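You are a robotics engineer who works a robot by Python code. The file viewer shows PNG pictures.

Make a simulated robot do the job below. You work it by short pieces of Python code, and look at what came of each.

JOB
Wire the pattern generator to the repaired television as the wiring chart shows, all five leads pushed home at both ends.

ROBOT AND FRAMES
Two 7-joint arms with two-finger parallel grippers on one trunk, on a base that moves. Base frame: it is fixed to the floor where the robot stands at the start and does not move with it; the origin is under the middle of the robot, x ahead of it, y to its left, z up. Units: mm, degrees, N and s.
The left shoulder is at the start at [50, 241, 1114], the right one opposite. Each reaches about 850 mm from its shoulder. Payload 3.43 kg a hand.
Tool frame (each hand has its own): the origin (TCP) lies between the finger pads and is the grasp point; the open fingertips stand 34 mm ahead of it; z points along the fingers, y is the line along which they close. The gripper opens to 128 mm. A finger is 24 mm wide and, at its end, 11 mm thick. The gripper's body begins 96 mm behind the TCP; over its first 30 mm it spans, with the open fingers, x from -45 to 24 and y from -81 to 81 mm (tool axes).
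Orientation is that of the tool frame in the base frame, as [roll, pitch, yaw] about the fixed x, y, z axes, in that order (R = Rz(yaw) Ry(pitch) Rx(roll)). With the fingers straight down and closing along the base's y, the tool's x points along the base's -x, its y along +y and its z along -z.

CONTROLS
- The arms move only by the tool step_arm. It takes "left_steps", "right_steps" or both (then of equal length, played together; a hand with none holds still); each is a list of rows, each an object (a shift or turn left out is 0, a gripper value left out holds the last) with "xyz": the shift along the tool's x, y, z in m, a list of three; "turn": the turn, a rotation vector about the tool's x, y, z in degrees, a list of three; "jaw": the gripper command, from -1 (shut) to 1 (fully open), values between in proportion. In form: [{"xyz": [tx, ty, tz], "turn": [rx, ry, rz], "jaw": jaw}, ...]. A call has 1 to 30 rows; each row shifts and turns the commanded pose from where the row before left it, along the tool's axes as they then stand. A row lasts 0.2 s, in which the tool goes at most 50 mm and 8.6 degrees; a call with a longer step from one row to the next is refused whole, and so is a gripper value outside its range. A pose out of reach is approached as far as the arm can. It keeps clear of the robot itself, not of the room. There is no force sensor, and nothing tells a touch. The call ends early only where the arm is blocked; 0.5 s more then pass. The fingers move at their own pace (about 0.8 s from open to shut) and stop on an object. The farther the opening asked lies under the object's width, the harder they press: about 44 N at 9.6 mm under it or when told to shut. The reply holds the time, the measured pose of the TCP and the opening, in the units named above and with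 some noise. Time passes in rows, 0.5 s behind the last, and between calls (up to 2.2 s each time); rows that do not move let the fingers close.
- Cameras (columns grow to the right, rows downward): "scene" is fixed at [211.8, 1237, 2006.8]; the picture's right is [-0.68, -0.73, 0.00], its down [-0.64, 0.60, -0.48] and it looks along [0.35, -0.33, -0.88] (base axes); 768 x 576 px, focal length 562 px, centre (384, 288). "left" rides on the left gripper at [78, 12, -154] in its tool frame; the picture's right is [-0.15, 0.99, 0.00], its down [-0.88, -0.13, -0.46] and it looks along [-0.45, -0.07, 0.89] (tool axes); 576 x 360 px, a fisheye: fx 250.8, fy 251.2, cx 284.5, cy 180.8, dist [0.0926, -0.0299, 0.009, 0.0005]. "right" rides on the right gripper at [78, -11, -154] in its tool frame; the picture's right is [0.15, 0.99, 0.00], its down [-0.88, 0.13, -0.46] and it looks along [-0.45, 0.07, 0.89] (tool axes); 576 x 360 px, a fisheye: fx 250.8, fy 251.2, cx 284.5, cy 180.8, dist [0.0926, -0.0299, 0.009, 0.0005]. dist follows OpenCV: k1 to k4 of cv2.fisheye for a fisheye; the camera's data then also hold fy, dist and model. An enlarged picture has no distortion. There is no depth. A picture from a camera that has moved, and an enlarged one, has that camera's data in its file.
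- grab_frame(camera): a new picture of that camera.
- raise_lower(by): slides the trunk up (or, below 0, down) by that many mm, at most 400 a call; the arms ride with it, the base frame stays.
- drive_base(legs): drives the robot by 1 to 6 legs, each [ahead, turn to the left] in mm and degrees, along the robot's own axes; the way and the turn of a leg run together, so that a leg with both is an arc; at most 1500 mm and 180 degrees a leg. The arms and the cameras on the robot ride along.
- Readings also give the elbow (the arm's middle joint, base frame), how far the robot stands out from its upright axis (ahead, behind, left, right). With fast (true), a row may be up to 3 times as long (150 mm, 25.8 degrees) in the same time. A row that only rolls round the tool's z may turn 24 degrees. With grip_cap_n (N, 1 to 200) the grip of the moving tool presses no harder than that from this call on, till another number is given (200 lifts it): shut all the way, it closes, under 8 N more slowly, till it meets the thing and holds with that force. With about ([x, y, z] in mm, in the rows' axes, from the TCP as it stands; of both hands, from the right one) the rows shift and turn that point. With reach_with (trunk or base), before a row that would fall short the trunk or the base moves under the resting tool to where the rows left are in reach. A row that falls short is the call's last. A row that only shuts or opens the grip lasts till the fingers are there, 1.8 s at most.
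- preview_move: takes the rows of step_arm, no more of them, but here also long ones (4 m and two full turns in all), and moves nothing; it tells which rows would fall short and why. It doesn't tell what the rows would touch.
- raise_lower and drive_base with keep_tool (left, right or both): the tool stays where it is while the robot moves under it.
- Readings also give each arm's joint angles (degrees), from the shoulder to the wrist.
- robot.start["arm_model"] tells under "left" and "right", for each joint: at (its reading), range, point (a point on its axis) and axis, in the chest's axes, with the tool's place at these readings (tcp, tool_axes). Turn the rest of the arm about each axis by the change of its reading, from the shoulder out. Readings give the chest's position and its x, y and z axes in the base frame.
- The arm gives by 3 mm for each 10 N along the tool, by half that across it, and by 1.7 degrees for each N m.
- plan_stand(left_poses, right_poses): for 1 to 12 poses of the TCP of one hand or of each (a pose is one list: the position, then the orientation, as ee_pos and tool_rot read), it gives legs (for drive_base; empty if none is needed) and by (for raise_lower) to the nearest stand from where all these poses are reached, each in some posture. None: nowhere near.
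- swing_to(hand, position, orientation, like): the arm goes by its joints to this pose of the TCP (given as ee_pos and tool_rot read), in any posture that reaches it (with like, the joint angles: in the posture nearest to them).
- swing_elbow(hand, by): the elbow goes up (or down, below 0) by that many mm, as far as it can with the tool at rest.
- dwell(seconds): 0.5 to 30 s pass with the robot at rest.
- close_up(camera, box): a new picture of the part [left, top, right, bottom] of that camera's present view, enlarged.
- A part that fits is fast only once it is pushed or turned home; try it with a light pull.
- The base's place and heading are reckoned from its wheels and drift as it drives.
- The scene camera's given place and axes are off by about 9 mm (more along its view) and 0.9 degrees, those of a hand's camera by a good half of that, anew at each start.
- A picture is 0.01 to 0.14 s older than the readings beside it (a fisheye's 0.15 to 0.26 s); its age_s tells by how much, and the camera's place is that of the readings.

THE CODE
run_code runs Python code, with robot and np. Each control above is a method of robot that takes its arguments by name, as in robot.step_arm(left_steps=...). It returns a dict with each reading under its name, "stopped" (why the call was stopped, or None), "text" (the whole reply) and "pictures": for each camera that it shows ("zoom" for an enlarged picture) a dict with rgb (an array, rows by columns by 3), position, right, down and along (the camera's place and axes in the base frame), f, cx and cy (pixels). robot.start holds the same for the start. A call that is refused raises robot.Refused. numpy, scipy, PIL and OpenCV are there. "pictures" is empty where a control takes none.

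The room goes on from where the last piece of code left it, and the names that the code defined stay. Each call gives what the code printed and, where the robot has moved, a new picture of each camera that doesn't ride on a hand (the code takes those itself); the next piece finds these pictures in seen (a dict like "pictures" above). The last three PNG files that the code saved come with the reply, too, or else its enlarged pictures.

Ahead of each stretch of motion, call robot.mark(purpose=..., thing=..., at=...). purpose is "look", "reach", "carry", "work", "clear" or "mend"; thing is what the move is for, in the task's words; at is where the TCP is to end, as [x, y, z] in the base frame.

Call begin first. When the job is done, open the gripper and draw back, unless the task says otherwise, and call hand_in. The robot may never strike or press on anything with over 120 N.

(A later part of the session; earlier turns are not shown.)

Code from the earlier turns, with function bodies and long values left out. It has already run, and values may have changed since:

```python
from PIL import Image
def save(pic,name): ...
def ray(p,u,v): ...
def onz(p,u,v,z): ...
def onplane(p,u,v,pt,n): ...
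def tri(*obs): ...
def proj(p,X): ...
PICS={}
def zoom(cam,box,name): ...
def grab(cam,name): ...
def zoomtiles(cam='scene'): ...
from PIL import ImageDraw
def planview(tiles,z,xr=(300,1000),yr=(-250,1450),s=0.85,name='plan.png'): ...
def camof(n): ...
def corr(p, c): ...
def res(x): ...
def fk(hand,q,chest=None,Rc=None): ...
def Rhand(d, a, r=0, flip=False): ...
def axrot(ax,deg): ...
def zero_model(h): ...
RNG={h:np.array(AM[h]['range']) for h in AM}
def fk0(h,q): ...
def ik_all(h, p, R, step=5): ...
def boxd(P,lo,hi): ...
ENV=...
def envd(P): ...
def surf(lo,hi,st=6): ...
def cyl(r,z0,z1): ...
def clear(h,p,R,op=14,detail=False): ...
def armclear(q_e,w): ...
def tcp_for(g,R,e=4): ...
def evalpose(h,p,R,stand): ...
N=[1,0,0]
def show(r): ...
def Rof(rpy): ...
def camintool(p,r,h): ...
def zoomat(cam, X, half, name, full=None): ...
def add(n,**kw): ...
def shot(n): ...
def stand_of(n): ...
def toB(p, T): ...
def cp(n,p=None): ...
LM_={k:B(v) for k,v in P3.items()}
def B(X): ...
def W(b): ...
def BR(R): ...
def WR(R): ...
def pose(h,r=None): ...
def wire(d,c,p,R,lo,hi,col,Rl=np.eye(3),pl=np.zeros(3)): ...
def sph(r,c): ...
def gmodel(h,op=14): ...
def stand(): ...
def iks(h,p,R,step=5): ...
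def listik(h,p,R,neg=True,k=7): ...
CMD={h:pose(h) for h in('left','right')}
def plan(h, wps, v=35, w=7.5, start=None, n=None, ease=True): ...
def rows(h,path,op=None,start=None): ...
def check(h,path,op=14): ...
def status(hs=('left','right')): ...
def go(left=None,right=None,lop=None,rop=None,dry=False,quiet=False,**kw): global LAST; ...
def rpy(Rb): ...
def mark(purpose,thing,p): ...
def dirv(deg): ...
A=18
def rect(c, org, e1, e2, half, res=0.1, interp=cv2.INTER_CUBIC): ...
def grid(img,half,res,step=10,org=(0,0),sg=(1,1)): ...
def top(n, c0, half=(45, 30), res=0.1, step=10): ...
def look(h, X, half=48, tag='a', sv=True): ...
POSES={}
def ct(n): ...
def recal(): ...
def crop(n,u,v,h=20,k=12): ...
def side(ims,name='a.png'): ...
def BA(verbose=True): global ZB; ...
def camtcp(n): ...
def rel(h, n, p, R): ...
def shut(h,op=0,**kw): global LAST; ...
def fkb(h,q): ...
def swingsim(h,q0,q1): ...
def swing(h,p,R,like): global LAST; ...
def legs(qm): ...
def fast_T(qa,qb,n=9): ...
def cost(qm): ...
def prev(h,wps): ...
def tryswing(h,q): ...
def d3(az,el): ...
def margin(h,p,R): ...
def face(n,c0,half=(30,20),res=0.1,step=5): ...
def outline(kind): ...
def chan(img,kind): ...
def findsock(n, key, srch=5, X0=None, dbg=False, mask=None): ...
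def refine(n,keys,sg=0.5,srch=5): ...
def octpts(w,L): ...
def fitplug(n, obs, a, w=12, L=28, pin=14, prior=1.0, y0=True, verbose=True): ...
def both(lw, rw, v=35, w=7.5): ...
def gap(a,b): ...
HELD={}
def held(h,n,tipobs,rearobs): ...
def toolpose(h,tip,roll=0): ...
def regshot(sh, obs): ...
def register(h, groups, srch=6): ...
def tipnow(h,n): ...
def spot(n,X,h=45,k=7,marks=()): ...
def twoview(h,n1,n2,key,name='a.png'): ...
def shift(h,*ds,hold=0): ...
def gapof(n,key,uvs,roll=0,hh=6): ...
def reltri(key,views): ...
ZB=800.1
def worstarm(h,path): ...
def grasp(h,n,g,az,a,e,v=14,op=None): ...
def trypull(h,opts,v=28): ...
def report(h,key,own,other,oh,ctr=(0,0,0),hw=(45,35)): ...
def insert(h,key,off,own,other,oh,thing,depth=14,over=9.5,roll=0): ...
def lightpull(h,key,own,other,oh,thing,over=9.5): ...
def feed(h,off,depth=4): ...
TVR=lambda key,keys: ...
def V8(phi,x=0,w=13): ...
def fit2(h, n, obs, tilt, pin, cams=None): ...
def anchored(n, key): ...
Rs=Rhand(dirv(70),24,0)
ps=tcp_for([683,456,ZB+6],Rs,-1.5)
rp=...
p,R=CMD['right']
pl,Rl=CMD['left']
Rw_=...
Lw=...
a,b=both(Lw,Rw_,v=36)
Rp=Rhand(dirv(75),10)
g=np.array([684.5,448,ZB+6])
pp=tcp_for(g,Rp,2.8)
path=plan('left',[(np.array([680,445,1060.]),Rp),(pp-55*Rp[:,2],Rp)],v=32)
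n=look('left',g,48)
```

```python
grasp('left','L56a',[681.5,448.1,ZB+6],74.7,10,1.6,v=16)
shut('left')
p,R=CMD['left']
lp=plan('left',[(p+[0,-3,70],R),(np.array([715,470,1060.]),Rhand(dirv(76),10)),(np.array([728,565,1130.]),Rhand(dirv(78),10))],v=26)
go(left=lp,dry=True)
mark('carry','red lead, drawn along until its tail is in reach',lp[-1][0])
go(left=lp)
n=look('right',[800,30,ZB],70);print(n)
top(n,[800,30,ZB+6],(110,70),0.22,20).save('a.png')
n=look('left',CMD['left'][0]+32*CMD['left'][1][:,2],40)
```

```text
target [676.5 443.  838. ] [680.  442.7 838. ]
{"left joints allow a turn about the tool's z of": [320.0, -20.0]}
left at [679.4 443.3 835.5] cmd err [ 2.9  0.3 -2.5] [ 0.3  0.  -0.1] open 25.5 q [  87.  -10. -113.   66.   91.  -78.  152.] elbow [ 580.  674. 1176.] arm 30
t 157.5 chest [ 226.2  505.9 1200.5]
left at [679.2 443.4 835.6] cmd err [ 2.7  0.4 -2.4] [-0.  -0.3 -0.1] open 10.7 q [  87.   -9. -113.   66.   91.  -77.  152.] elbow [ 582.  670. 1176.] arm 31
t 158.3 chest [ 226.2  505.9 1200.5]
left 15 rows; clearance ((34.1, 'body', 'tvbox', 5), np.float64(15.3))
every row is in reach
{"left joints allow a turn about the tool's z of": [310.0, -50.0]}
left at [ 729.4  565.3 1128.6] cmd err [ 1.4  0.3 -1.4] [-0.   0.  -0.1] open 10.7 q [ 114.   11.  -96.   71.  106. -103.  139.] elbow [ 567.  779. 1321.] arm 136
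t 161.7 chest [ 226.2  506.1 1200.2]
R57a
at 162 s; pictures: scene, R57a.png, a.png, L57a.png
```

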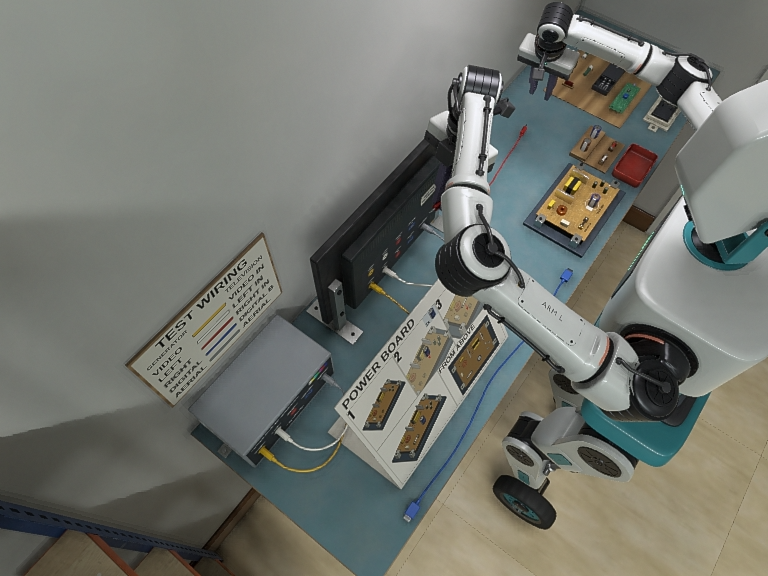

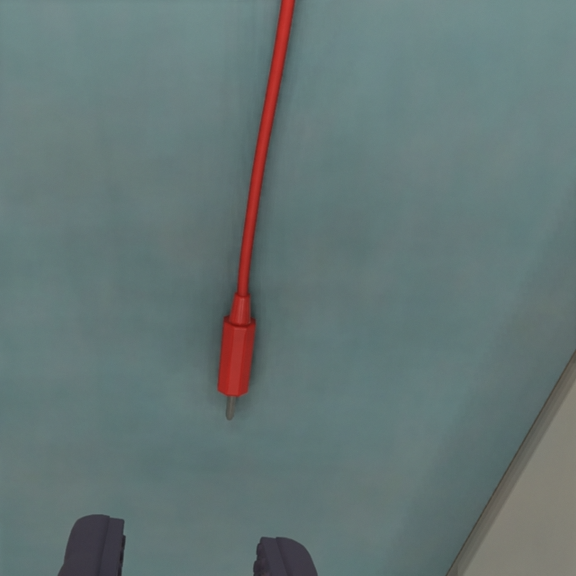

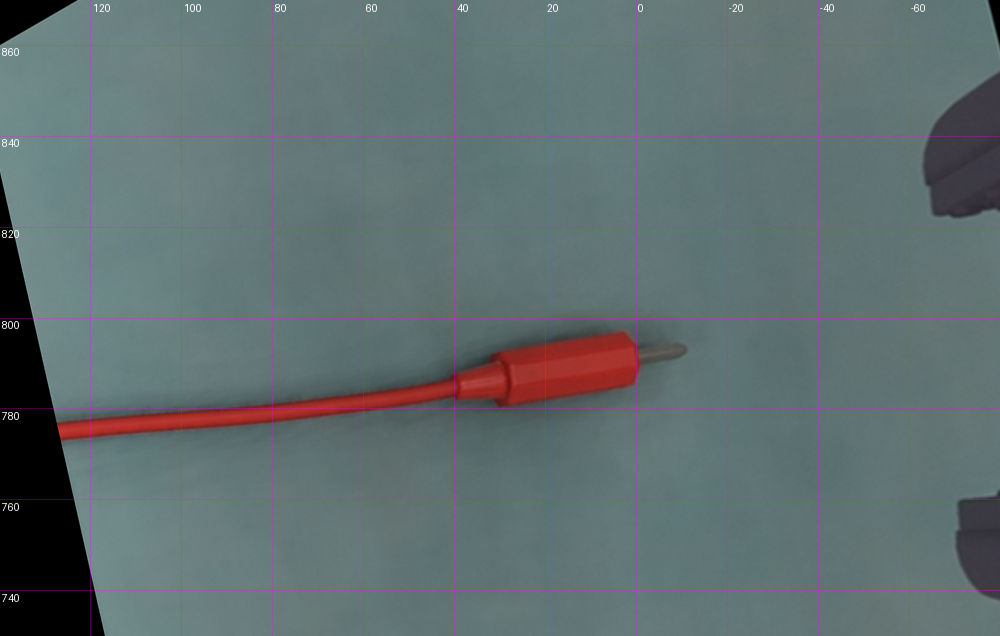

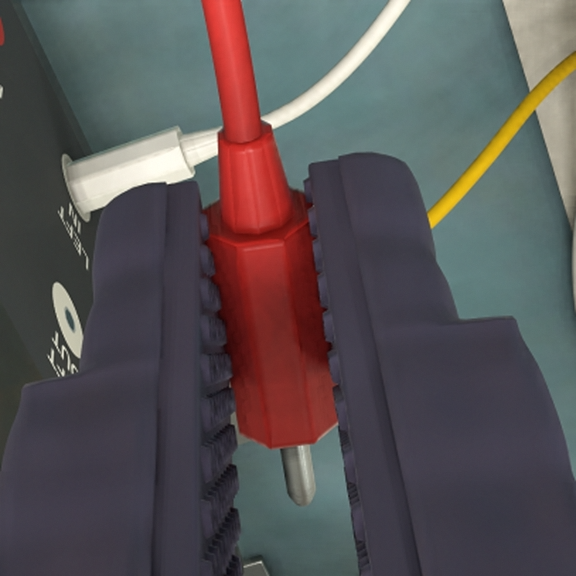

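```python
Rg=Rhand(dirv(-80.5),A);g=np.array([787.9,19.6,ZB+6]);pg=tcp_for(g,Rg,2)
path=plan('right',[(pg-40*Rg[:,2],Rg)],v=26);print(clear('right',pg,Rg,26),margin('right',pg,Rg))
mark('reach','red lead, right plug',pg)
go(right=path+[path[-1]],rop=26)
n=look('right',g,48);print(n,camtcp(n)[0]);top(n,[788,20,ZB+6]).save('a.png')
for r in(-30,-38,-45,-50):
    R=Rhand(N,A,r);p=tcp_for([765,610,894],R);c=dict(ct('R57a'));c['position']=p+R@c['position']
    for k in('right','down','along'):c[k]=R@c[k]
    G=np.vstack(list(gmodel('right',12).values()))@R.T+p
    print(r,clear('right',p,R),'to grey',round(boxd(G,[700,503,860],[800,530,901]).min()),proj(c,LM_['gR']),c['position'])
```

```text
[(53.1, 'body', 'wall'), (90.8, 'neck', 'wall'), (94.3, 'body', 'pcb')] 41
{"right joints allow a turn about the tool's z of": [80.0, -270.0]}
right at [782.8  39.3 875. ] cmd err [-1.4 -2.2  0.4] [-0.4  0.  -0.2] open 25.7 q [ 67.  46. -68.  66.  56. -90.  97.] elbow [ 479.   47. 1116.] arm 98
t 163.6 chest [ 225.6  505.8 1199.4]
R58a [782.3  39.4 874.1]
-30 [(23.0, 'finger', 'tvbox'), (32.6, 'body', 'tvbox'), (36.7, 'body', 'card')] to grey 43 [947.4 315. ] [ 637.   523.2 1018.2]
-38 [(23.0, 'finger', 'tvbox'), (32.6, 'body', 'tvbox'), (38.0, 'body', 'card')] to grey 36 [821.2 264.1] [ 637.   506.8 1004.9]
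-45 [(23.0, 'finger', 'tvbox'), (32.6, 'body', 'tvbox'), (46.9, 'body', 'card')] to grey 28 [719.  226.9] [637.  494.  991.5]
-50 [(23.0, 'finger', 'tvbox'), (32.6, 'body', 'tvbox'), (51.0, 'neck', 'tvbox')] to grey 22 [649.5 203.7] [637. 486. 981.]
at 164 s; pictures: scene, R58a.png, a.png
```

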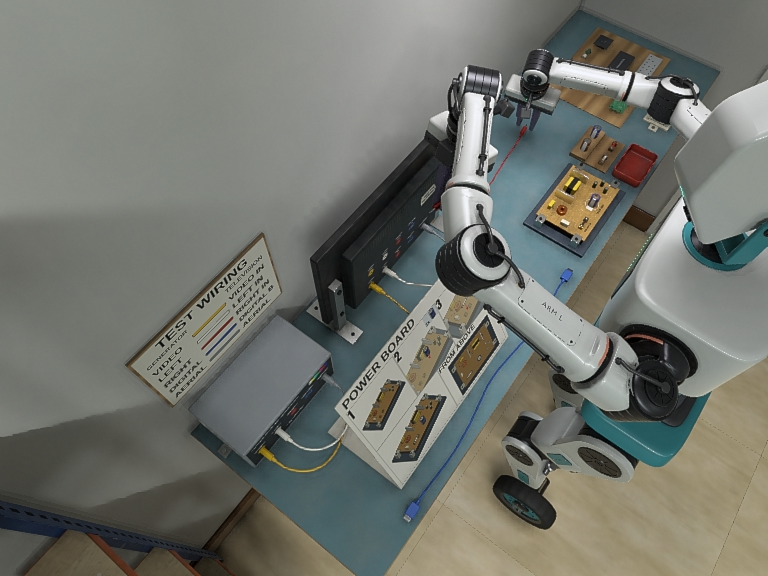

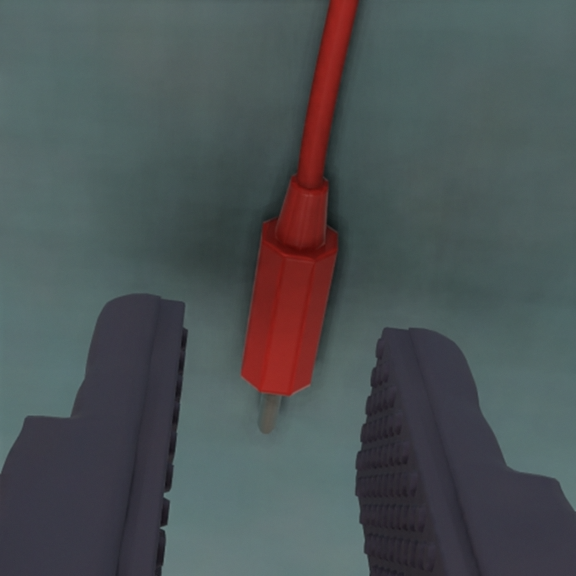

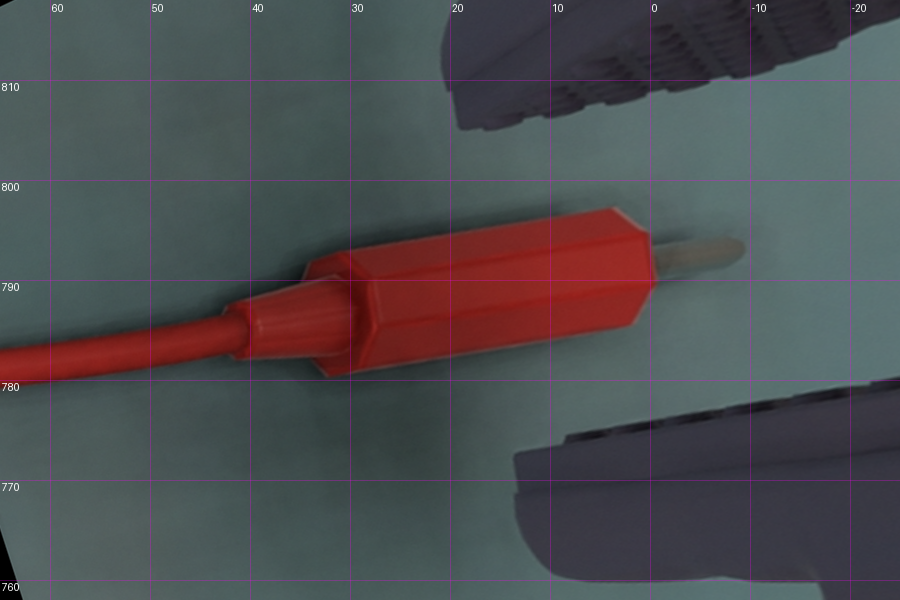

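```python
grasp('right','R58a',[788.1,21.1,ZB+6],-80.5,A,2.0)
shut('right')
RR=Rhand(N,10,25);RT=Rhand(N,A,-45)
pl,Rl=CMD['left'];p,R=CMD['right']
Lw=[(pl+[0,5,-5],Rl),(np.array([725,760,1100.]),Rhand(dirv(62),10)),(np.array([725,1020,1030.]),Rhand(dirv(25),10,15)),(tcp_for([721,1032,885],RR,3),RR)]
Rw_=[(p-60*R[:,2],R),(np.array([735,230,1030.]),Rhand(dirv(-50),A,-15)),(np.array([735,490,1020.]),Rhand(dirv(-8),A,-40)),(tcp_for([760,603,915],RT,2),RT)]
a,b=both(Lw,Rw_,v=34);print(gap(a,b));go(a,b,dry=True);print(worstarm('left',a),worstarm('right',b));listik('left',*Lw[-1],k=4)
c=dict(ct('R57'));p,R=Rw_[-1];c['position']=p+R@c['position']
for k in('right','down','along'):c[k]=R@c[k]
print('generator in right camera',proj(c,LM_['gR']))
```

```text
target [788.4  33.  836.5] [786.5  30.9 836.5]
{"right joints allow a turn about the tool's z of": [80.0, -270.0]}
right at [787.1  31.7 836.8] cmd err [-1.3 -1.3  0.3] [-0.2 -0.1 -0.4] open 25.7 q [ 64.  44. -68.  61.  54. -84.  95.] elbow [ 482.   56. 1103.] arm 95
t 165.1 chest [ 225.5  505.8 1199.5]
right at [787.1  31.8 836.6] cmd err [-1.3 -1.2  0.1] [-0.2 -0.1 -0.4] open 10.8 q [ 64.  44. -68.  61.  54. -84.  95.] elbow [ 482.   56. 1103.] arm 95
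t 165.8 chest [ 225.6  505.8 1199.5]
[612. 597. 583. 573. 565. 558. 553. 548. 544. 540. 535. 531. 526. 522. 517. 513. 507. 494. 475. 456. 441. 431.]
left 22 rows; clearance ((21.9, 'body', 'card', 20), np.float64(73.6))
right 22 rows; clearance ((28.6, 'finger', 'tvbox', 21), np.float64(16.3))
every row is in reach
[(122, 150), (123, 150), (121, 154), (131, 146), (122, 148), (109, 163), (97, 128), (64, 109), (71, 128), (42, 115), (27, 96)] [(74, 94), (73, 106), (66, 145), (114, 183), (143, 215), (138, 216), (74, 204), (48, 187), (34, 163), (30, 130), (27, 92)]
    [ -65.  137.  -19.   52. -152.  -69.  -56.] elb [ 495.  957. 1276.] arm 84
    [ 97.  25. 120.  52. -99. -89. -70.] elb [ 557.  886. 1224.] arm 58
    [  84.   20.   98.   52.  -72. -102.  -69.] elb [ 565.  867. 1167.] arm 34
    [  70.   21.   76.   52.  -43. -113.  -62.] elb [ 550.  870. 1108.] arm 14
    [  43.   42.   21.   52.   41. -114.  -27.] elb [ 453.  954. 1047.] arm 43
generator in right camera [411.7  71.1]
at 166 s; pictures: scene
```

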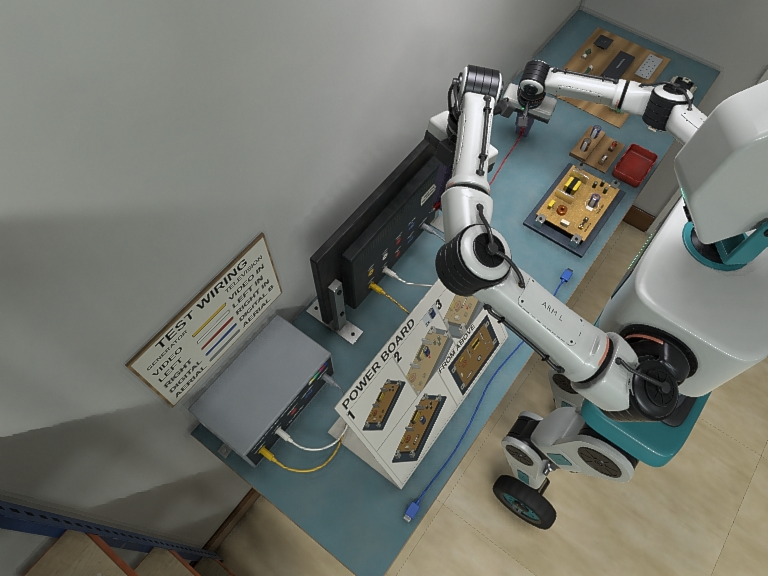

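```python
p,R=CMD['right']
Lw=[(pl+[0,5,0],Rl),(np.array([725,760,1120.]),Rhand(dirv(62),10)),(np.array([725,1030,1050.]),Rhand(dirv(25),10,15)),(tcp_for([722,1032,882],RR,3),RR)]
Rw_=[(p-70*R[:,2],R),(np.array([730,210,1090.]),Rhand(dirv(-50),A,-15)),(np.array([735,490,1060.]),Rhand(dirv(-8),A,-40)),(tcp_for([760,603,915],RT,2),RT)]
a,b=both(Lw,Rw_,v=32);print(gap(a,b));go(a,b,dry=True)
mark('carry','red lead to generator RIGHT and television RIGHT IN',Lw[-1][0])
go(a+[a[-1]]*2,b)
GL=[(LM_['gR']+[-10,0,0],48,['gR','gD']),(LM_['gD']+[0,0,0],60,['gD'])]
GR=[([750,1010,870],32,['gD','gR']),(LM_['tvLo']+[0,0,-10],56,['tvVo','tvLo','tvR','tvRo'])]
nl=register('left',GL);nr=register('right',GR)
nr2=look('right',CMD['right'][0]+36*CMD['right'][1][:,2]+[10,0,0],40,'d',False);ns=look('scene',[775,605,905],36,'a',False)
side([Image.fromarray(PICS[nl[0]]['rgb']),Image.fromarray(PICS[nr[0]]['rgb'])],'a.png');side([Image.fromarray(PICS[nr2]['rgb']),Image.fromarray(PICS[ns]['rgb'])],'b.png');print(nl,nr,nr2,ns)
side([Image.fromarray(PICS[shot(nl[0])]['rgb']),Image.fromarray(PICS[shot(nr[0])]['rgb'])],'c.png')
```

```text
[613. 599. 584. 574. 569. 564. 561. 559. 557. 557. 557. 554. 550. 545. 541. 536. 532. 527. 523. 516. 503. 486. 469. 452. 440. 432.]
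left 26 rows; clearance ((22.3, 'body', 'card', 24), np.float64(70.6))
right 26 rows; clearance ((28.6, 'finger', 'tvbox', 25), np.float64(15.1))
every row is in reach
{"left joints allow a turn about the tool's z of": [150.0, -200.0], "right joints allow a turn about the tool's z of": [140.0, -360.0]}
left at [ 720.3 1046.   908.6] cmd err [ 3.7  1.1 -1.1] [ 0.  -0.1  0.1] open 10.7 q [ 82.  70. -96.  51. 124. -77. -23.] elbow [ 408. 1028. 1183.] arm 85
right at [750.1 581.  935. ] cmd err [ 0.  -0.4 -1.5] [-0.2 -0.  -0. ] open 10.8 q [ 56.  20. -65.  93.  62. -54.  68.] elbow [ 522.  169. 1043.] arm 82
t 171.9 chest [ 225.3  505.8 1202. ]
left [('L59a', 'gD'), ('L59b', 'gD')] (array([-0.6, -0.9, -0.1,  0. , -0. ,  0. ]), 0.8)
right [('R59a', 'gD'), ('R59a', 'gR'), ('R59b', 'tvVo'), ('R59b', 'tvLo')] (array([ 0.3,  0.3,  0.4, -0.1, -0. ,  0. ]), 0.3)
['L59a', 'L59b'] ['R59a', 'R59b'] R59d S59a
at 172 s; pictures: scene, a.png, b.png, c.png
```

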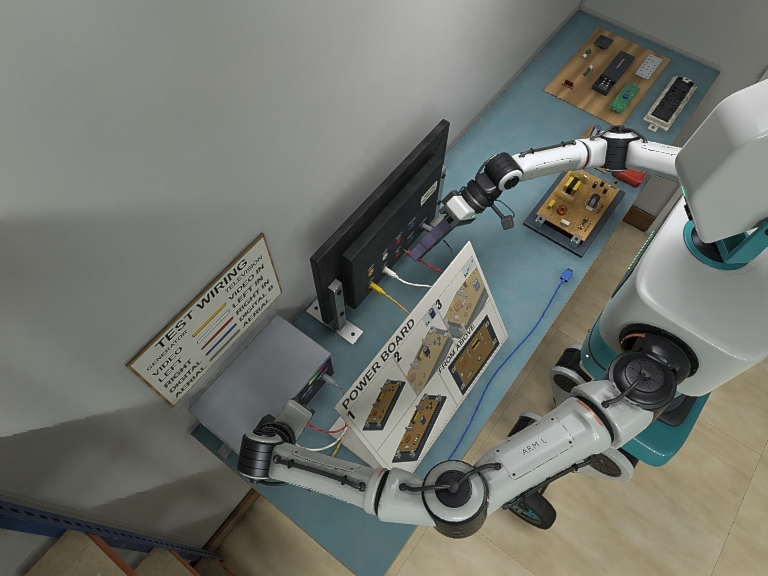

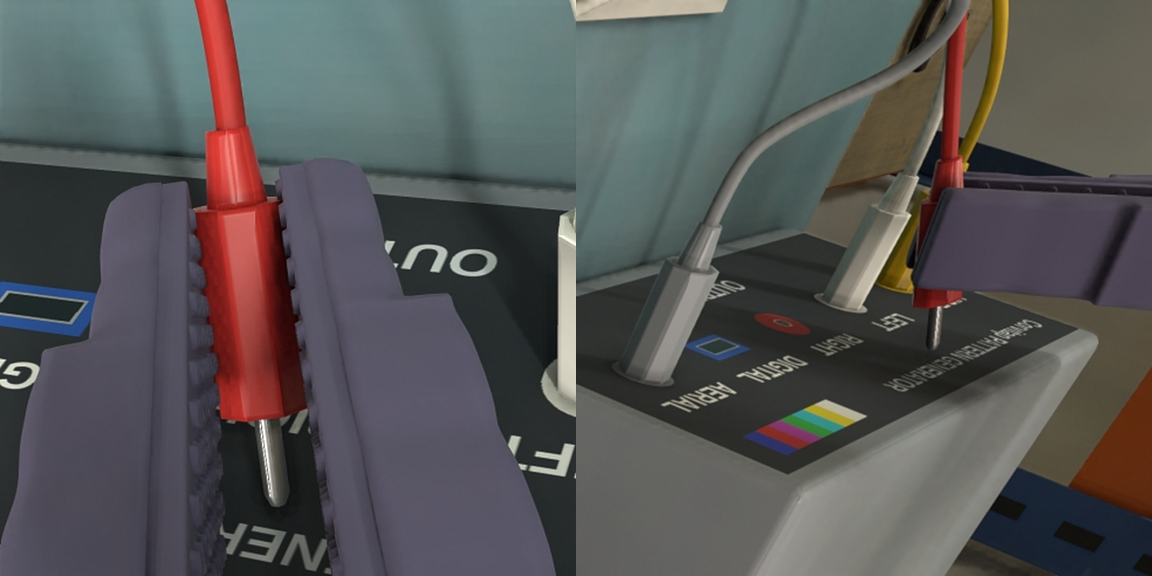

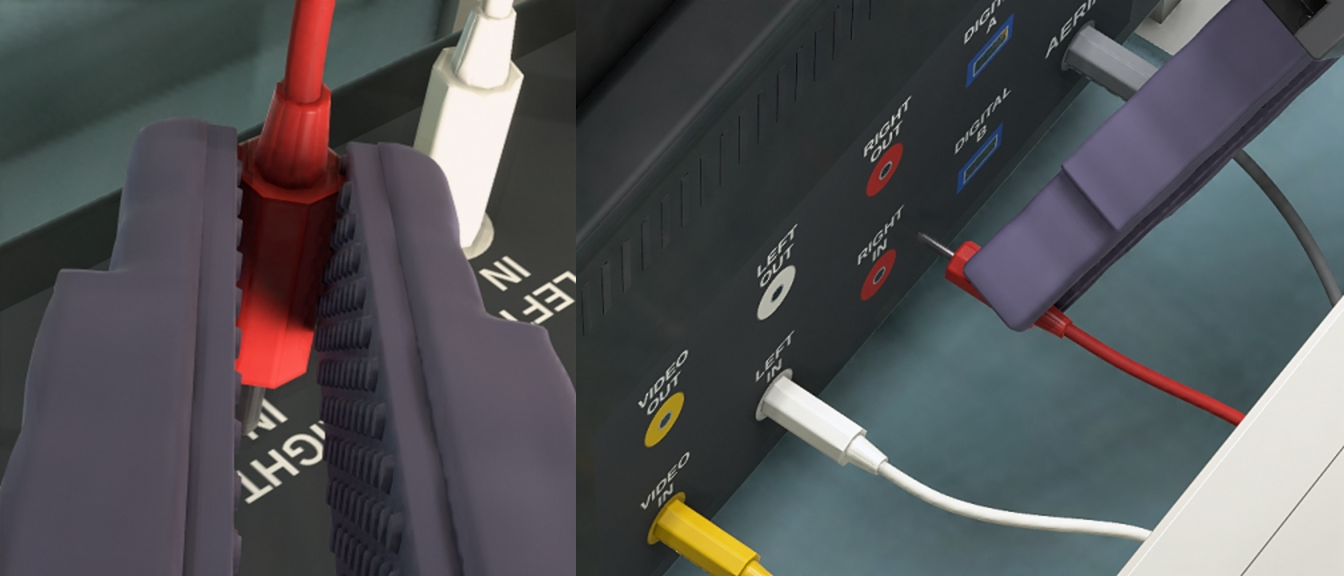

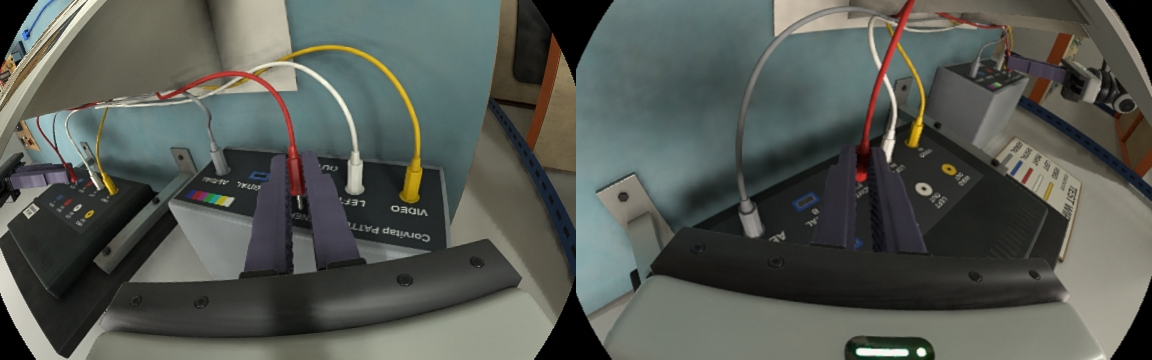

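```python
names='Rhand dirv d3 tcp_for plan both gap go shift shut swing tryswing mark status clear check listik margin worstarm prev look top face crop side spot cp ct camtcp rel grasp findsock register tri proj onz onplane held fit2 V8 anchored toolpose tipnow report reltri feed insert lightpull gapof TVR trypull'.split()
status()
print(HELD, RNG)
side([Image.fromarray(PICS['L59a']['rgb']),Image.fromarray(PICS['R59a']['rgb'])],'a.png')
print([k for k in PICS if k[1:3] in('57','58','59')])
```

```text
left at [ 720.3 1046.   908.6] cmd err [ 3.7  1.1 -1.1] [ 0.  -0.1  0.1] open 10.7 q [ 82.  70. -96.  51. 124. -77. -23.] elbow [ 408. 1028. 1183.] arm 85
right at [750.1 581.  935. ] cmd err [ 0.  -0.4 -1.5] [-0.2 -0.  -0. ] open 10.8 q [ 56.  20. -65.  93.  62. -54.  68.] elbow [ 522.  169. 1043.] arm 82
t 171.9 chest [ 225.3  505.8 1202. ]
{'left': (array([-27.4,  -0.1,  36.6]), array([-1. , -0. ,  0.2])), 'right': (array([-25.5,   0.2,  40.7]), array([-0.9, -0. ,  0.3]))} {'left': array([[ -66.,  170.],
       [ -23.,  147.],
       [-147.,  147.],
       [   2.,  144.],
       [-164.,  164.],
       [-115.,  115.],
       [-172.,  172.]]), 'right': array([[ -66.,  170.],
       [ -23.,  147.],
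       [-147.,  147.],
       [   2.,  144.],
       [-164.,  164.],
       [-115.,  115.],
       [-172.,  172.]])}
['R57', 'R57a', 'L57', 'L57a', 'R58', 'R58a', 'L59', 'L59a', 'L59b', 'R59', 'R59a', 'R59b', 'R59d', 'S59a']
at 172 s; pictures: a.png
```

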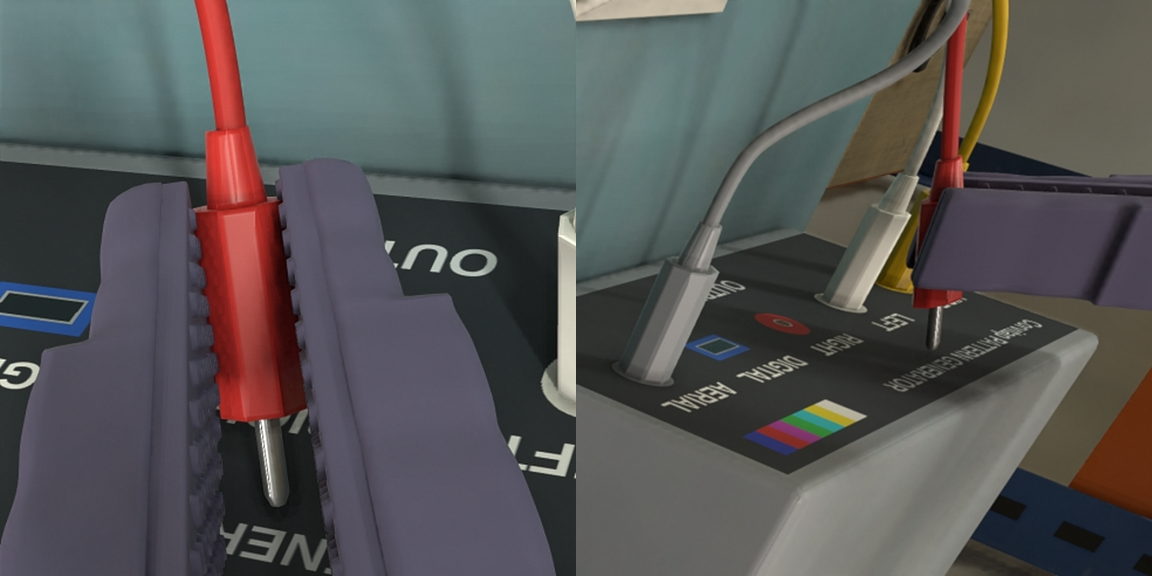

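```python
side([crop('L59a',277,495,30,10),crop('R59a',357,338,30,10)],'a.png')
side([crop('L59a',230,140,40,8),crop('R59a',375,170,40,8)],'b.png')
side([Image.fromarray(PICS['L57a']['rgb']),Image.fromarray(PICS['S59a']['rgb'])],'c.png')
held('left','L59a',[('L59a',277,503),('R59a',357,349)],[('L59a',227,130),('R59a',375,159)])
```

```text
left tip [ 755.87 1037.83  894.37] [0.4, 0.4] len 51.5 [0.5, 0.5] az,el [10.81 23.27] in tool [-32.48  -0.49  21.09] tilt -15.4 yaw -0.6
at 172 s; pictures: a.png, b.png, c.png
```

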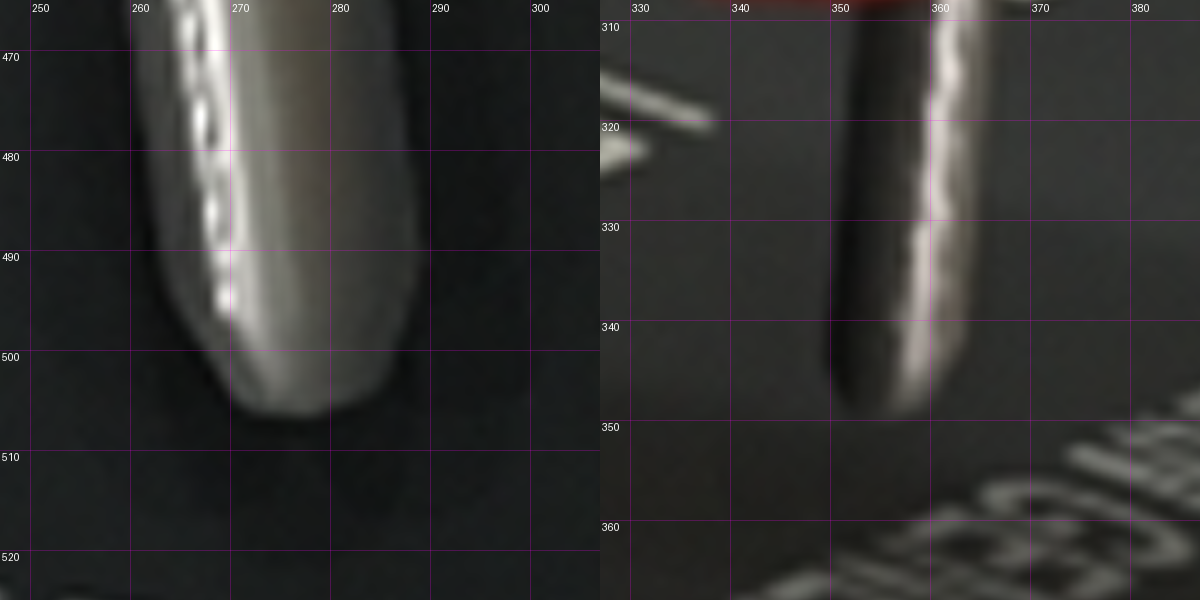

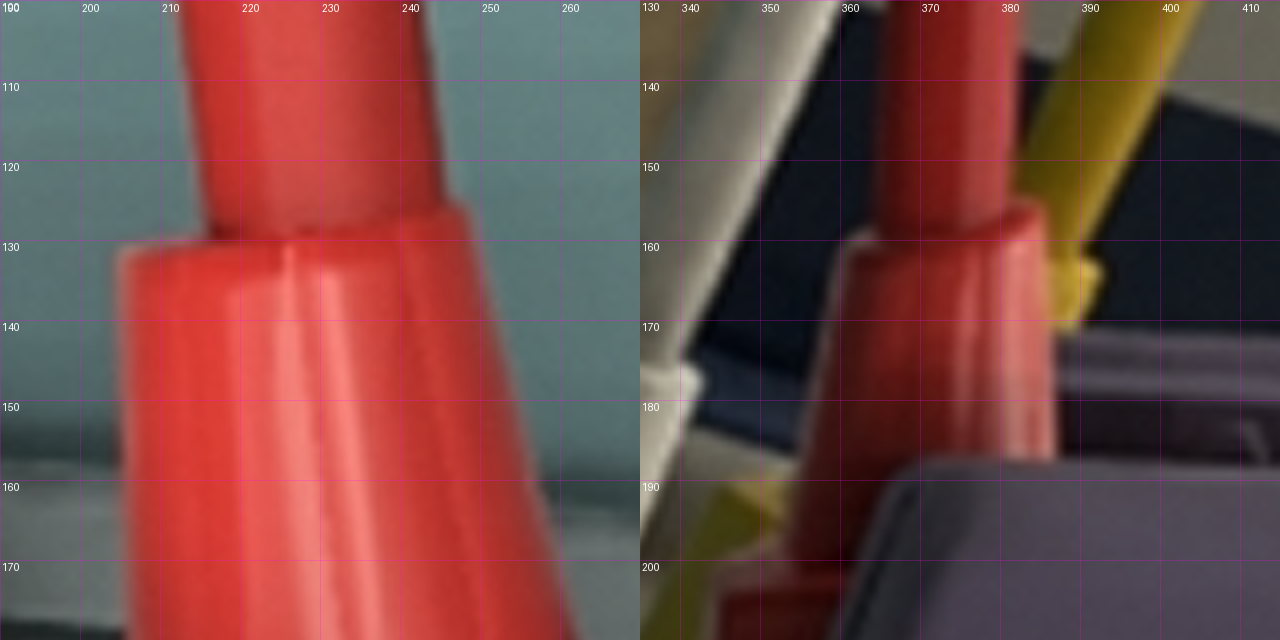

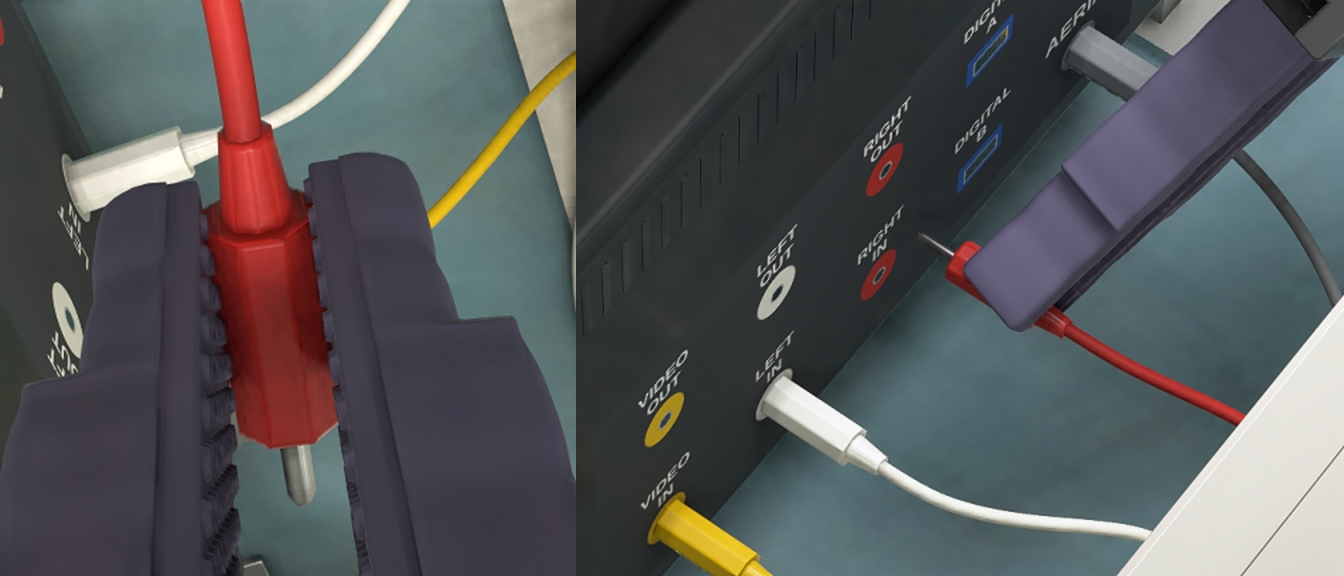

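```python
n=look('scene',[720,830,860],110,'b',False)
Image.fromarray(PICS[n]['rgb']).save('a.png')
side([Image.fromarray(PICS['L59']['rgb']),Image.fromarray(PICS['R59']['rgb'])],'b.png')
for a in(-15,-10,-5,0):
  for r in (0,15,25,35,45,60):
    R=Rhand(N,a,r);t=R.T@np.zeros(3)
    # plug axis level, tip 3 mm short / home + overtravel
    p0=LM_['gR']+[-3,0,0]-R@HELD['left'][0];p1=LM_['gR']+[14,0,0]-R@HELD['left'][0]
    if a==-15: print(a,r,np.round(p0),clear('left',p0,R,11),'|',clear('left',p1,R,11),'|',clear('left',p1,R,24)[:1])
print(ENV)
```

```text
-15 0 [ 732. 1026.  883.] [(8.1, 'finger', 'gen'), (25.8, 'cam', 'card'), (57.5, 'body', 'gen')] | [(-6.6, 'finger', 'gen'), (41.3, 'cam', 'card'), (55.4, 'neck', 'wall')] | [(-6.6, 'finger', 'gen')]
-15 15 [ 732. 1033.  882.] [(6.2, 'finger', 'gen'), (32.7, 'body', 'gen'), (69.6, 'cam', 'card')] | [(-7.9, 'finger', 'gen'), (32.7, 'body', 'gen'), (55.4, 'neck', 'wall')] | [(-7.9, 'finger', 'gen')]
-15 25 [ 732. 1038.  880.] [(3.9, 'finger', 'gen'), (12.7, 'body', 'gen'), (71.5, 'neck', 'gen')] | [(-9.2, 'finger', 'gen'), (12.7, 'body', 'gen'), (55.4, 'neck', 'wall')] | [(-10.5, 'finger', 'gen')]
-15 35 [ 732. 1042.  877.] [(-3.7, 'body', 'gen'), (0.2, 'finger', 'gen'), (52.2, 'neck', 'gen')] | [(-11.8, 'finger', 'gen'), (-3.7, 'body', 'gen'), (52.2, 'neck', 'gen')] | [(-13.1, 'finger', 'gen')]
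-15 45 [ 732. 1046.  874.] [(-11.5, 'body', 'gen'), (-3.9, 'finger', 'gen'), (30.5, 'neck', 'gen')] | [(-15.7, 'finger', 'gen'), (-11.5, 'body', 'gen'), (30.5, 'neck', 'gen')] | [(-17.0, 'finger', 'gen')]
-15 60 [ 732. 1050.  868.] [(-18.3, 'body', 'gen'), (-7.8, 'finger', 'gen'), (12.2, 'neck', 'gen')] | [(-22.2, 'finger', 'gen'), (-18.3, 'body', 'gen'), (12.2, 'neck', 'gen')] | [(-20.9, 'finger', 'gen')]
{'tvbox': ([800.6, 455, 860], [835, 768, 1069]), 'panel': ([830, 392, 821], [862, 832, 1114]), 'postL': ([815, 788, 805], [850, 816, 990]), 'postR': ([815, 406, 805], [850, 434, 990]), 'gen': ([760.5, 897, 800], [915, 1156, 912]), 'wall': ([917, -600, 0], [1000, 2000, 2500]), 'pcb': ([478, 38, 802], [615, 303, 877])}
at 172 s; pictures: a.png, b.png
```

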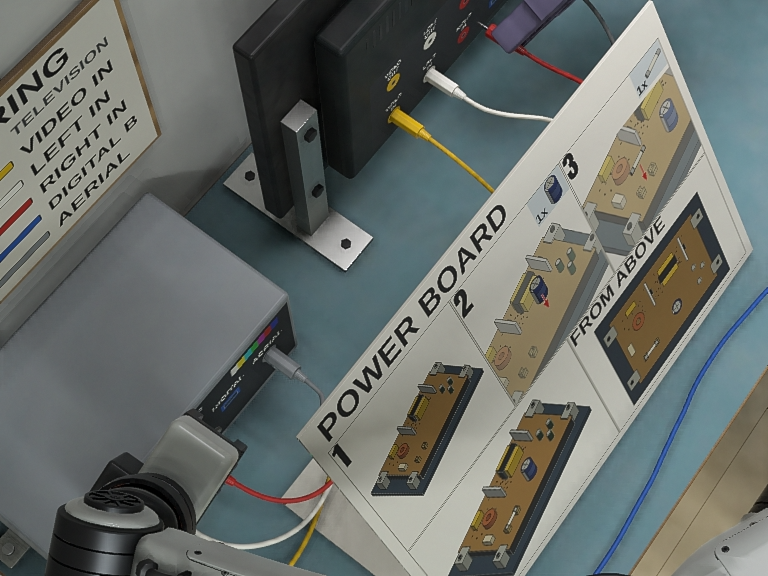

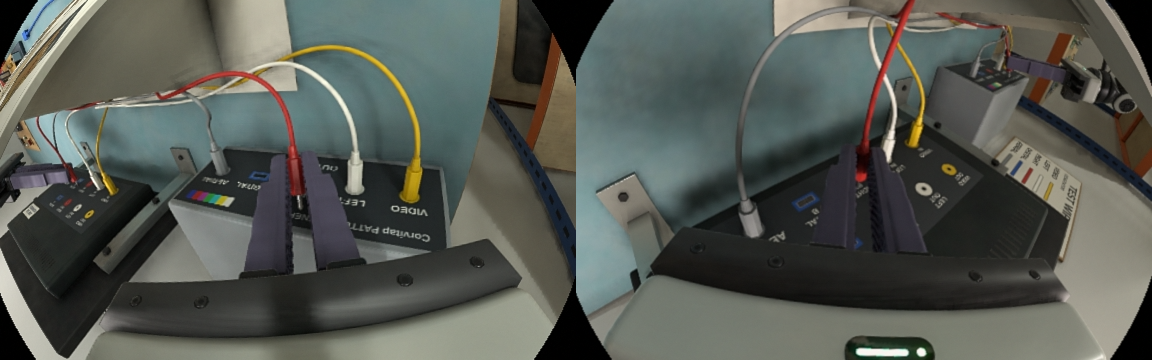

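```python
for k,v in list(globals().items()):
    try:
        if isinstance(v,list) and len(v)>3 and isinstance(v[-1],tuple) and np.allclose(v[-1][0],CMD['left'][0],atol=0.5):
            print(k,len(v))
            for p,R in v:
                t=p+R@np.array([-31,0,41]);print(np.round(p),'nominal tip',np.round(t),'gen dist',np.round(envd(t+[3,0,-1.5])['gen'],1),'z axis',np.round(R[:,2],2))
    except Exception as e: pass
print(POSES['L57']['left'][0],POSES['R58']['left'][0],POSES['R58']['right'][0])
Image.fromarray(PICS['R58']['rgb']).resize((1152,720)).save('a.png')
```

```text
Lw 4
[ 728.  570. 1130.] nominal tip [ 736.  607. 1095.] gen dist [343.] z axis [ 0.   0.2 -1. ]
[ 725.  760. 1120.] nominal tip [ 743.  793. 1085.] gen dist [201.] z axis [ 0.1  0.1 -1. ]
[ 725. 1030. 1050.] nominal tip [ 763. 1038. 1016.] gen dist [102.7] z axis [ 0.3 -0.2 -0.9]
[ 717. 1045.  910.] nominal tip [ 754. 1030.  878.] gen dist [3.2] z axis [ 0.2 -0.4 -0.9]
[ 729.4  565.3 1128.6] [ 729.7  564.7 1128.3] [782.8  39.3 875. ]
at 172 s; pictures: a.png
```

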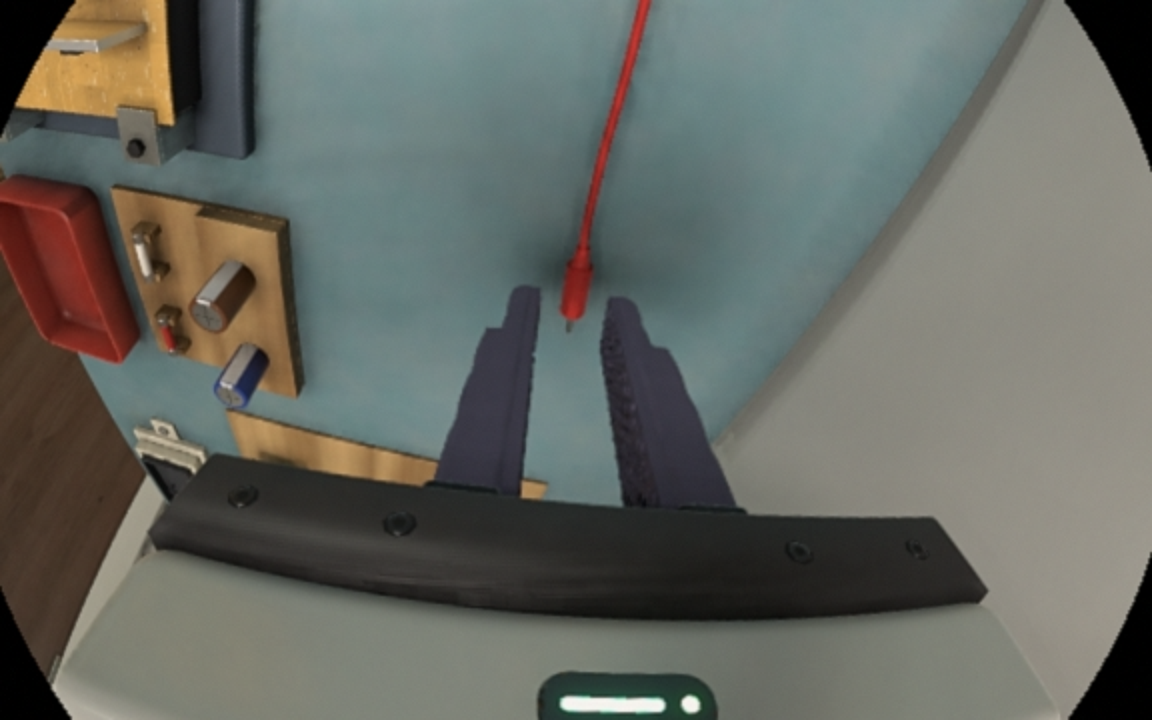

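```python
nR=look('right',[790,1030,900],45,'e',False);nS=look('scene',[790,950,912],50,'c',False)
def box_overlay(n,zt,col,im=None):
    im=im or Image.fromarray(PICS[n]['rgb']);d=ImageDraw.Draw(im)
    C=np.array([[760.5,897,zt],[760.5,1156,zt],[915,1156,zt],[915,897,zt],[760.5,897,zt]])
    for a,b in zip(C[:-1],C[1:]):
        P=proj(cp(n),np.linspace(a,b,40))
        for x,y in P: d.ellipse([x-1,y-1,x+1,y+1],fill=col)
    return im
side([box_overlay(nR,912,(0,255,0)),box_overlay(nS,912,(0,255,0))],'a.png')
side([face('R59a',[760.75,960,880],(80,45),0.2,10),face('L59b',[760.75,960,880],(80,45),0.2,10)],'b.png')
```

```text
at 172 s; pictures: a.png, b.png
```

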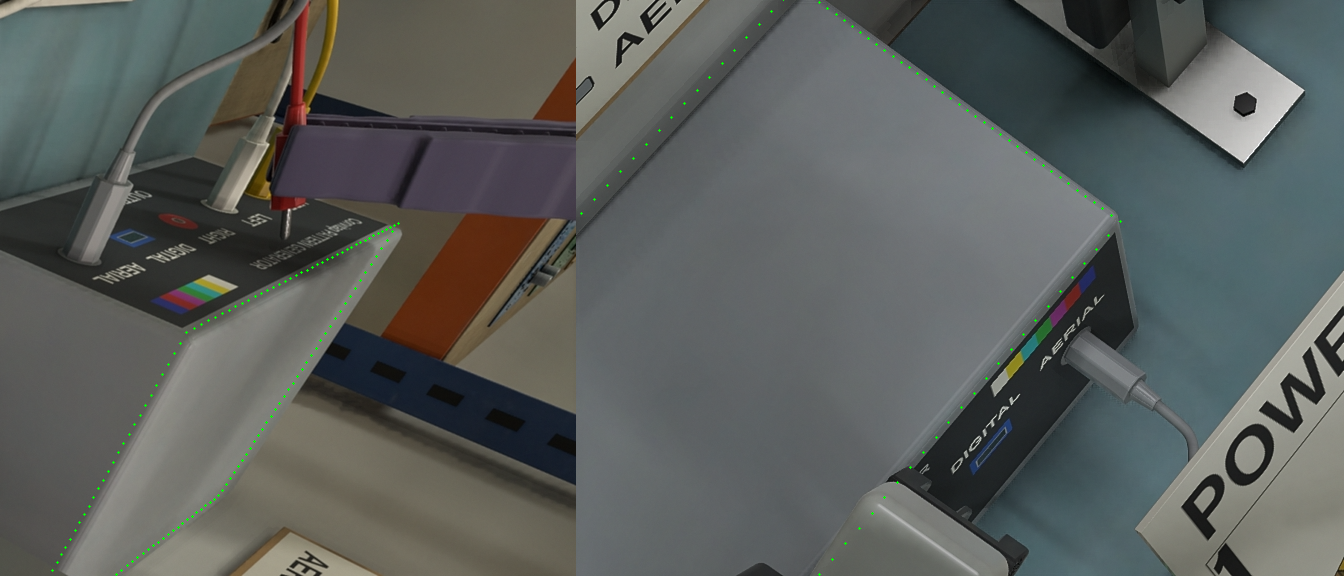

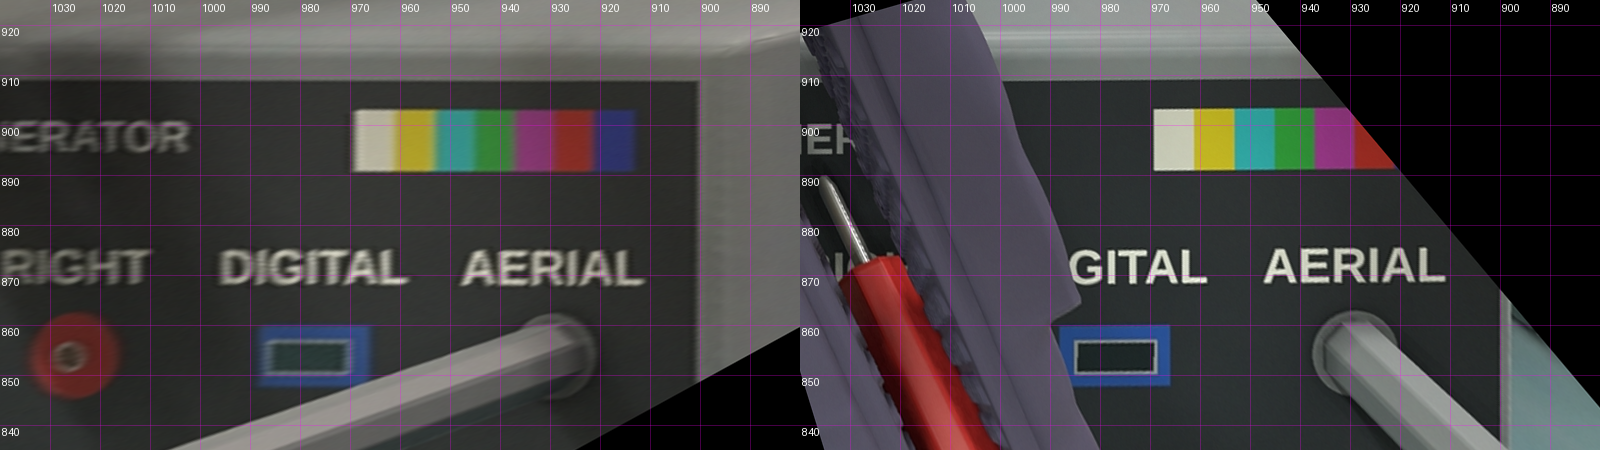

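```python
ENV['gen']=([760.5,895,800],[907,1155,914])
def gp(g,a,r=0,zt=30):
    R=Rhand(N,a,r);return (np.array(g,float)-zt*R[:,2],R)
g0=CMD['left'][0]+30*CMD['left'][1][:,2];print(g0)
wp=[gp([717,1036,915],10,20),gp([724,1040,944],11,13),gp([770,1045,946],14,3),gp([789,1045,932],14,0)]
path=plan('left',wp,v=16,w=5)
for p,R in path:
    t=p+R@HELD['left'][0]+[3.7,1,-1];r_=t-51.5*(R@HELD['left'][1]);P=np.linspace(t,r_,20);rad=np.r_[[1.6]*5,[6.5]*11,[4]*4]
    print(np.round(p),round(float((envd(P)['gen']-rad).min()),1),clear('left',p+[3.7,1,-1],R,11)[:2])
go(left=path,dry=True)
```

```text
[ 721.8 1032.4  882.9]
[ 715. 1045.  917.] 4.1 [(23.6, 'finger', 'gen'), (24.7, 'body', 'card')]
[ 714. 1046.  929.] 5.7 [(21.3, 'body', 'card'), (25.2, 'finger', 'gen')]
[ 713. 1046.  944.] 15.1 [(21.9, 'body', 'card'), (25.7, 'finger', 'gen')]
[ 716. 1046.  959.] 23.2 [(24.8, 'finger', 'gen'), (25.2, 'body', 'card')]
[ 723. 1047.  970.] 29.1 [(25.9, 'finger', 'gen'), (32.5, 'body', 'card')]
[ 736. 1047.  974.] 26.5 [(25.8, 'finger', 'gen'), (43.5, 'body', 'card')]
[ 752. 1046.  974.] 20.2 [(23.3, 'finger', 'gen'), (55.4, 'cam', 'card')]
[ 765. 1046.  971.] 14.1 [(19.4, 'finger', 'gen'), (44.7, 'cam', 'card')]
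[ 775. 1046.  966.] 8.9 [(14.6, 'finger', 'gen'), (38.6, 'cam', 'card')]
[ 782. 1045.  961.] 4.2 [(10.2, 'finger', 'gen'), (35.9, 'cam', 'card')]
left 10 rows; clearance ((11.2, 'finger', 'gen', 9), np.float64(78.4))
every row is in reach
at 172 s; pictures: scene
```

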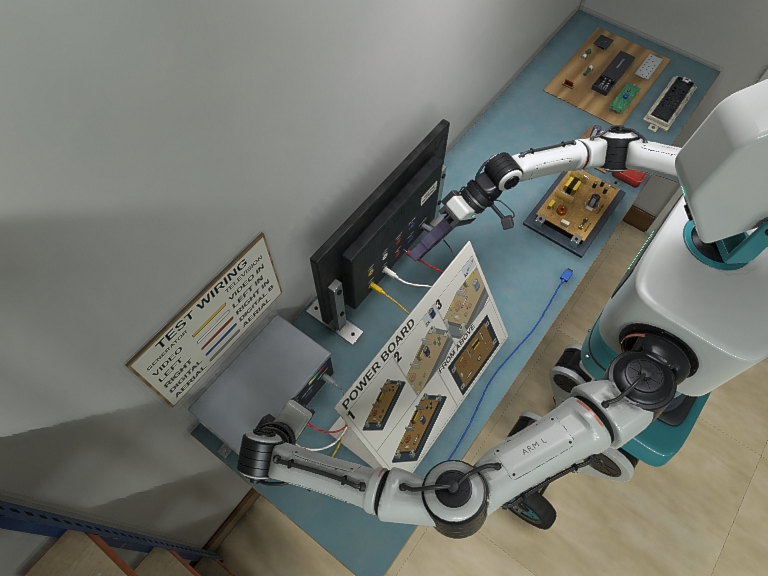

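```python
wp=[gp([715,1036,900],10,23),gp([718,1039,938],11,15),gp([770,1045,946],14,3),gp([789,1045,931],14,0)]
path=plan('left',wp,v=16,w=5)
print([round(float((envd(np.linspace(p+R@HELD['left'][0]+[3.7,1,-1],p+R@(HELD['left'][0]-51.5*HELD['left'][1])+[3.7,1,-1],20))['gen']-np.r_[[1.6]*5,[6.5]*11,[4]*4]).min()),1) for p,R in path],check('left',path,11))
mark('mend','red lead, generator plug: level it in the fingers on the generator top',gp([789,1045,921],14)[0])
go(left=path+[path[-1]])
nR=look('right',[790,1045,925],22,'a',False);nL=look('left',[795,1045,935],48,'a',False)
side([Image.fromarray(PICS[nR]['rgb']),Image.fromarray(PICS[nL]['rgb'])],'a.png');print(nR,nL)
```

```text
[5.8, 8.4, 16.0, 23.3, 26.5, 23.6, 18.7, 13.4, 8.2, 3.2] ((10.2, 'finger', 'gen', 9), np.float64(77.7))
{"left joints allow a turn about the tool's z of": [170.0, -170.0]}
left at [ 784.4 1044.5  959.9] cmd err [ 2.7 -0.5 -0.2] [ 0.2 -0.  -0.2] open 10.7 q [  98.   66. -106.   64.   97.  -70.   -1.] elbow [ 427. 1018. 1217.] arm 87
t 174.3 chest [ 224.6  506.4 1199.9]
R60a L60a
at 174 s; pictures: scene, a.png
```

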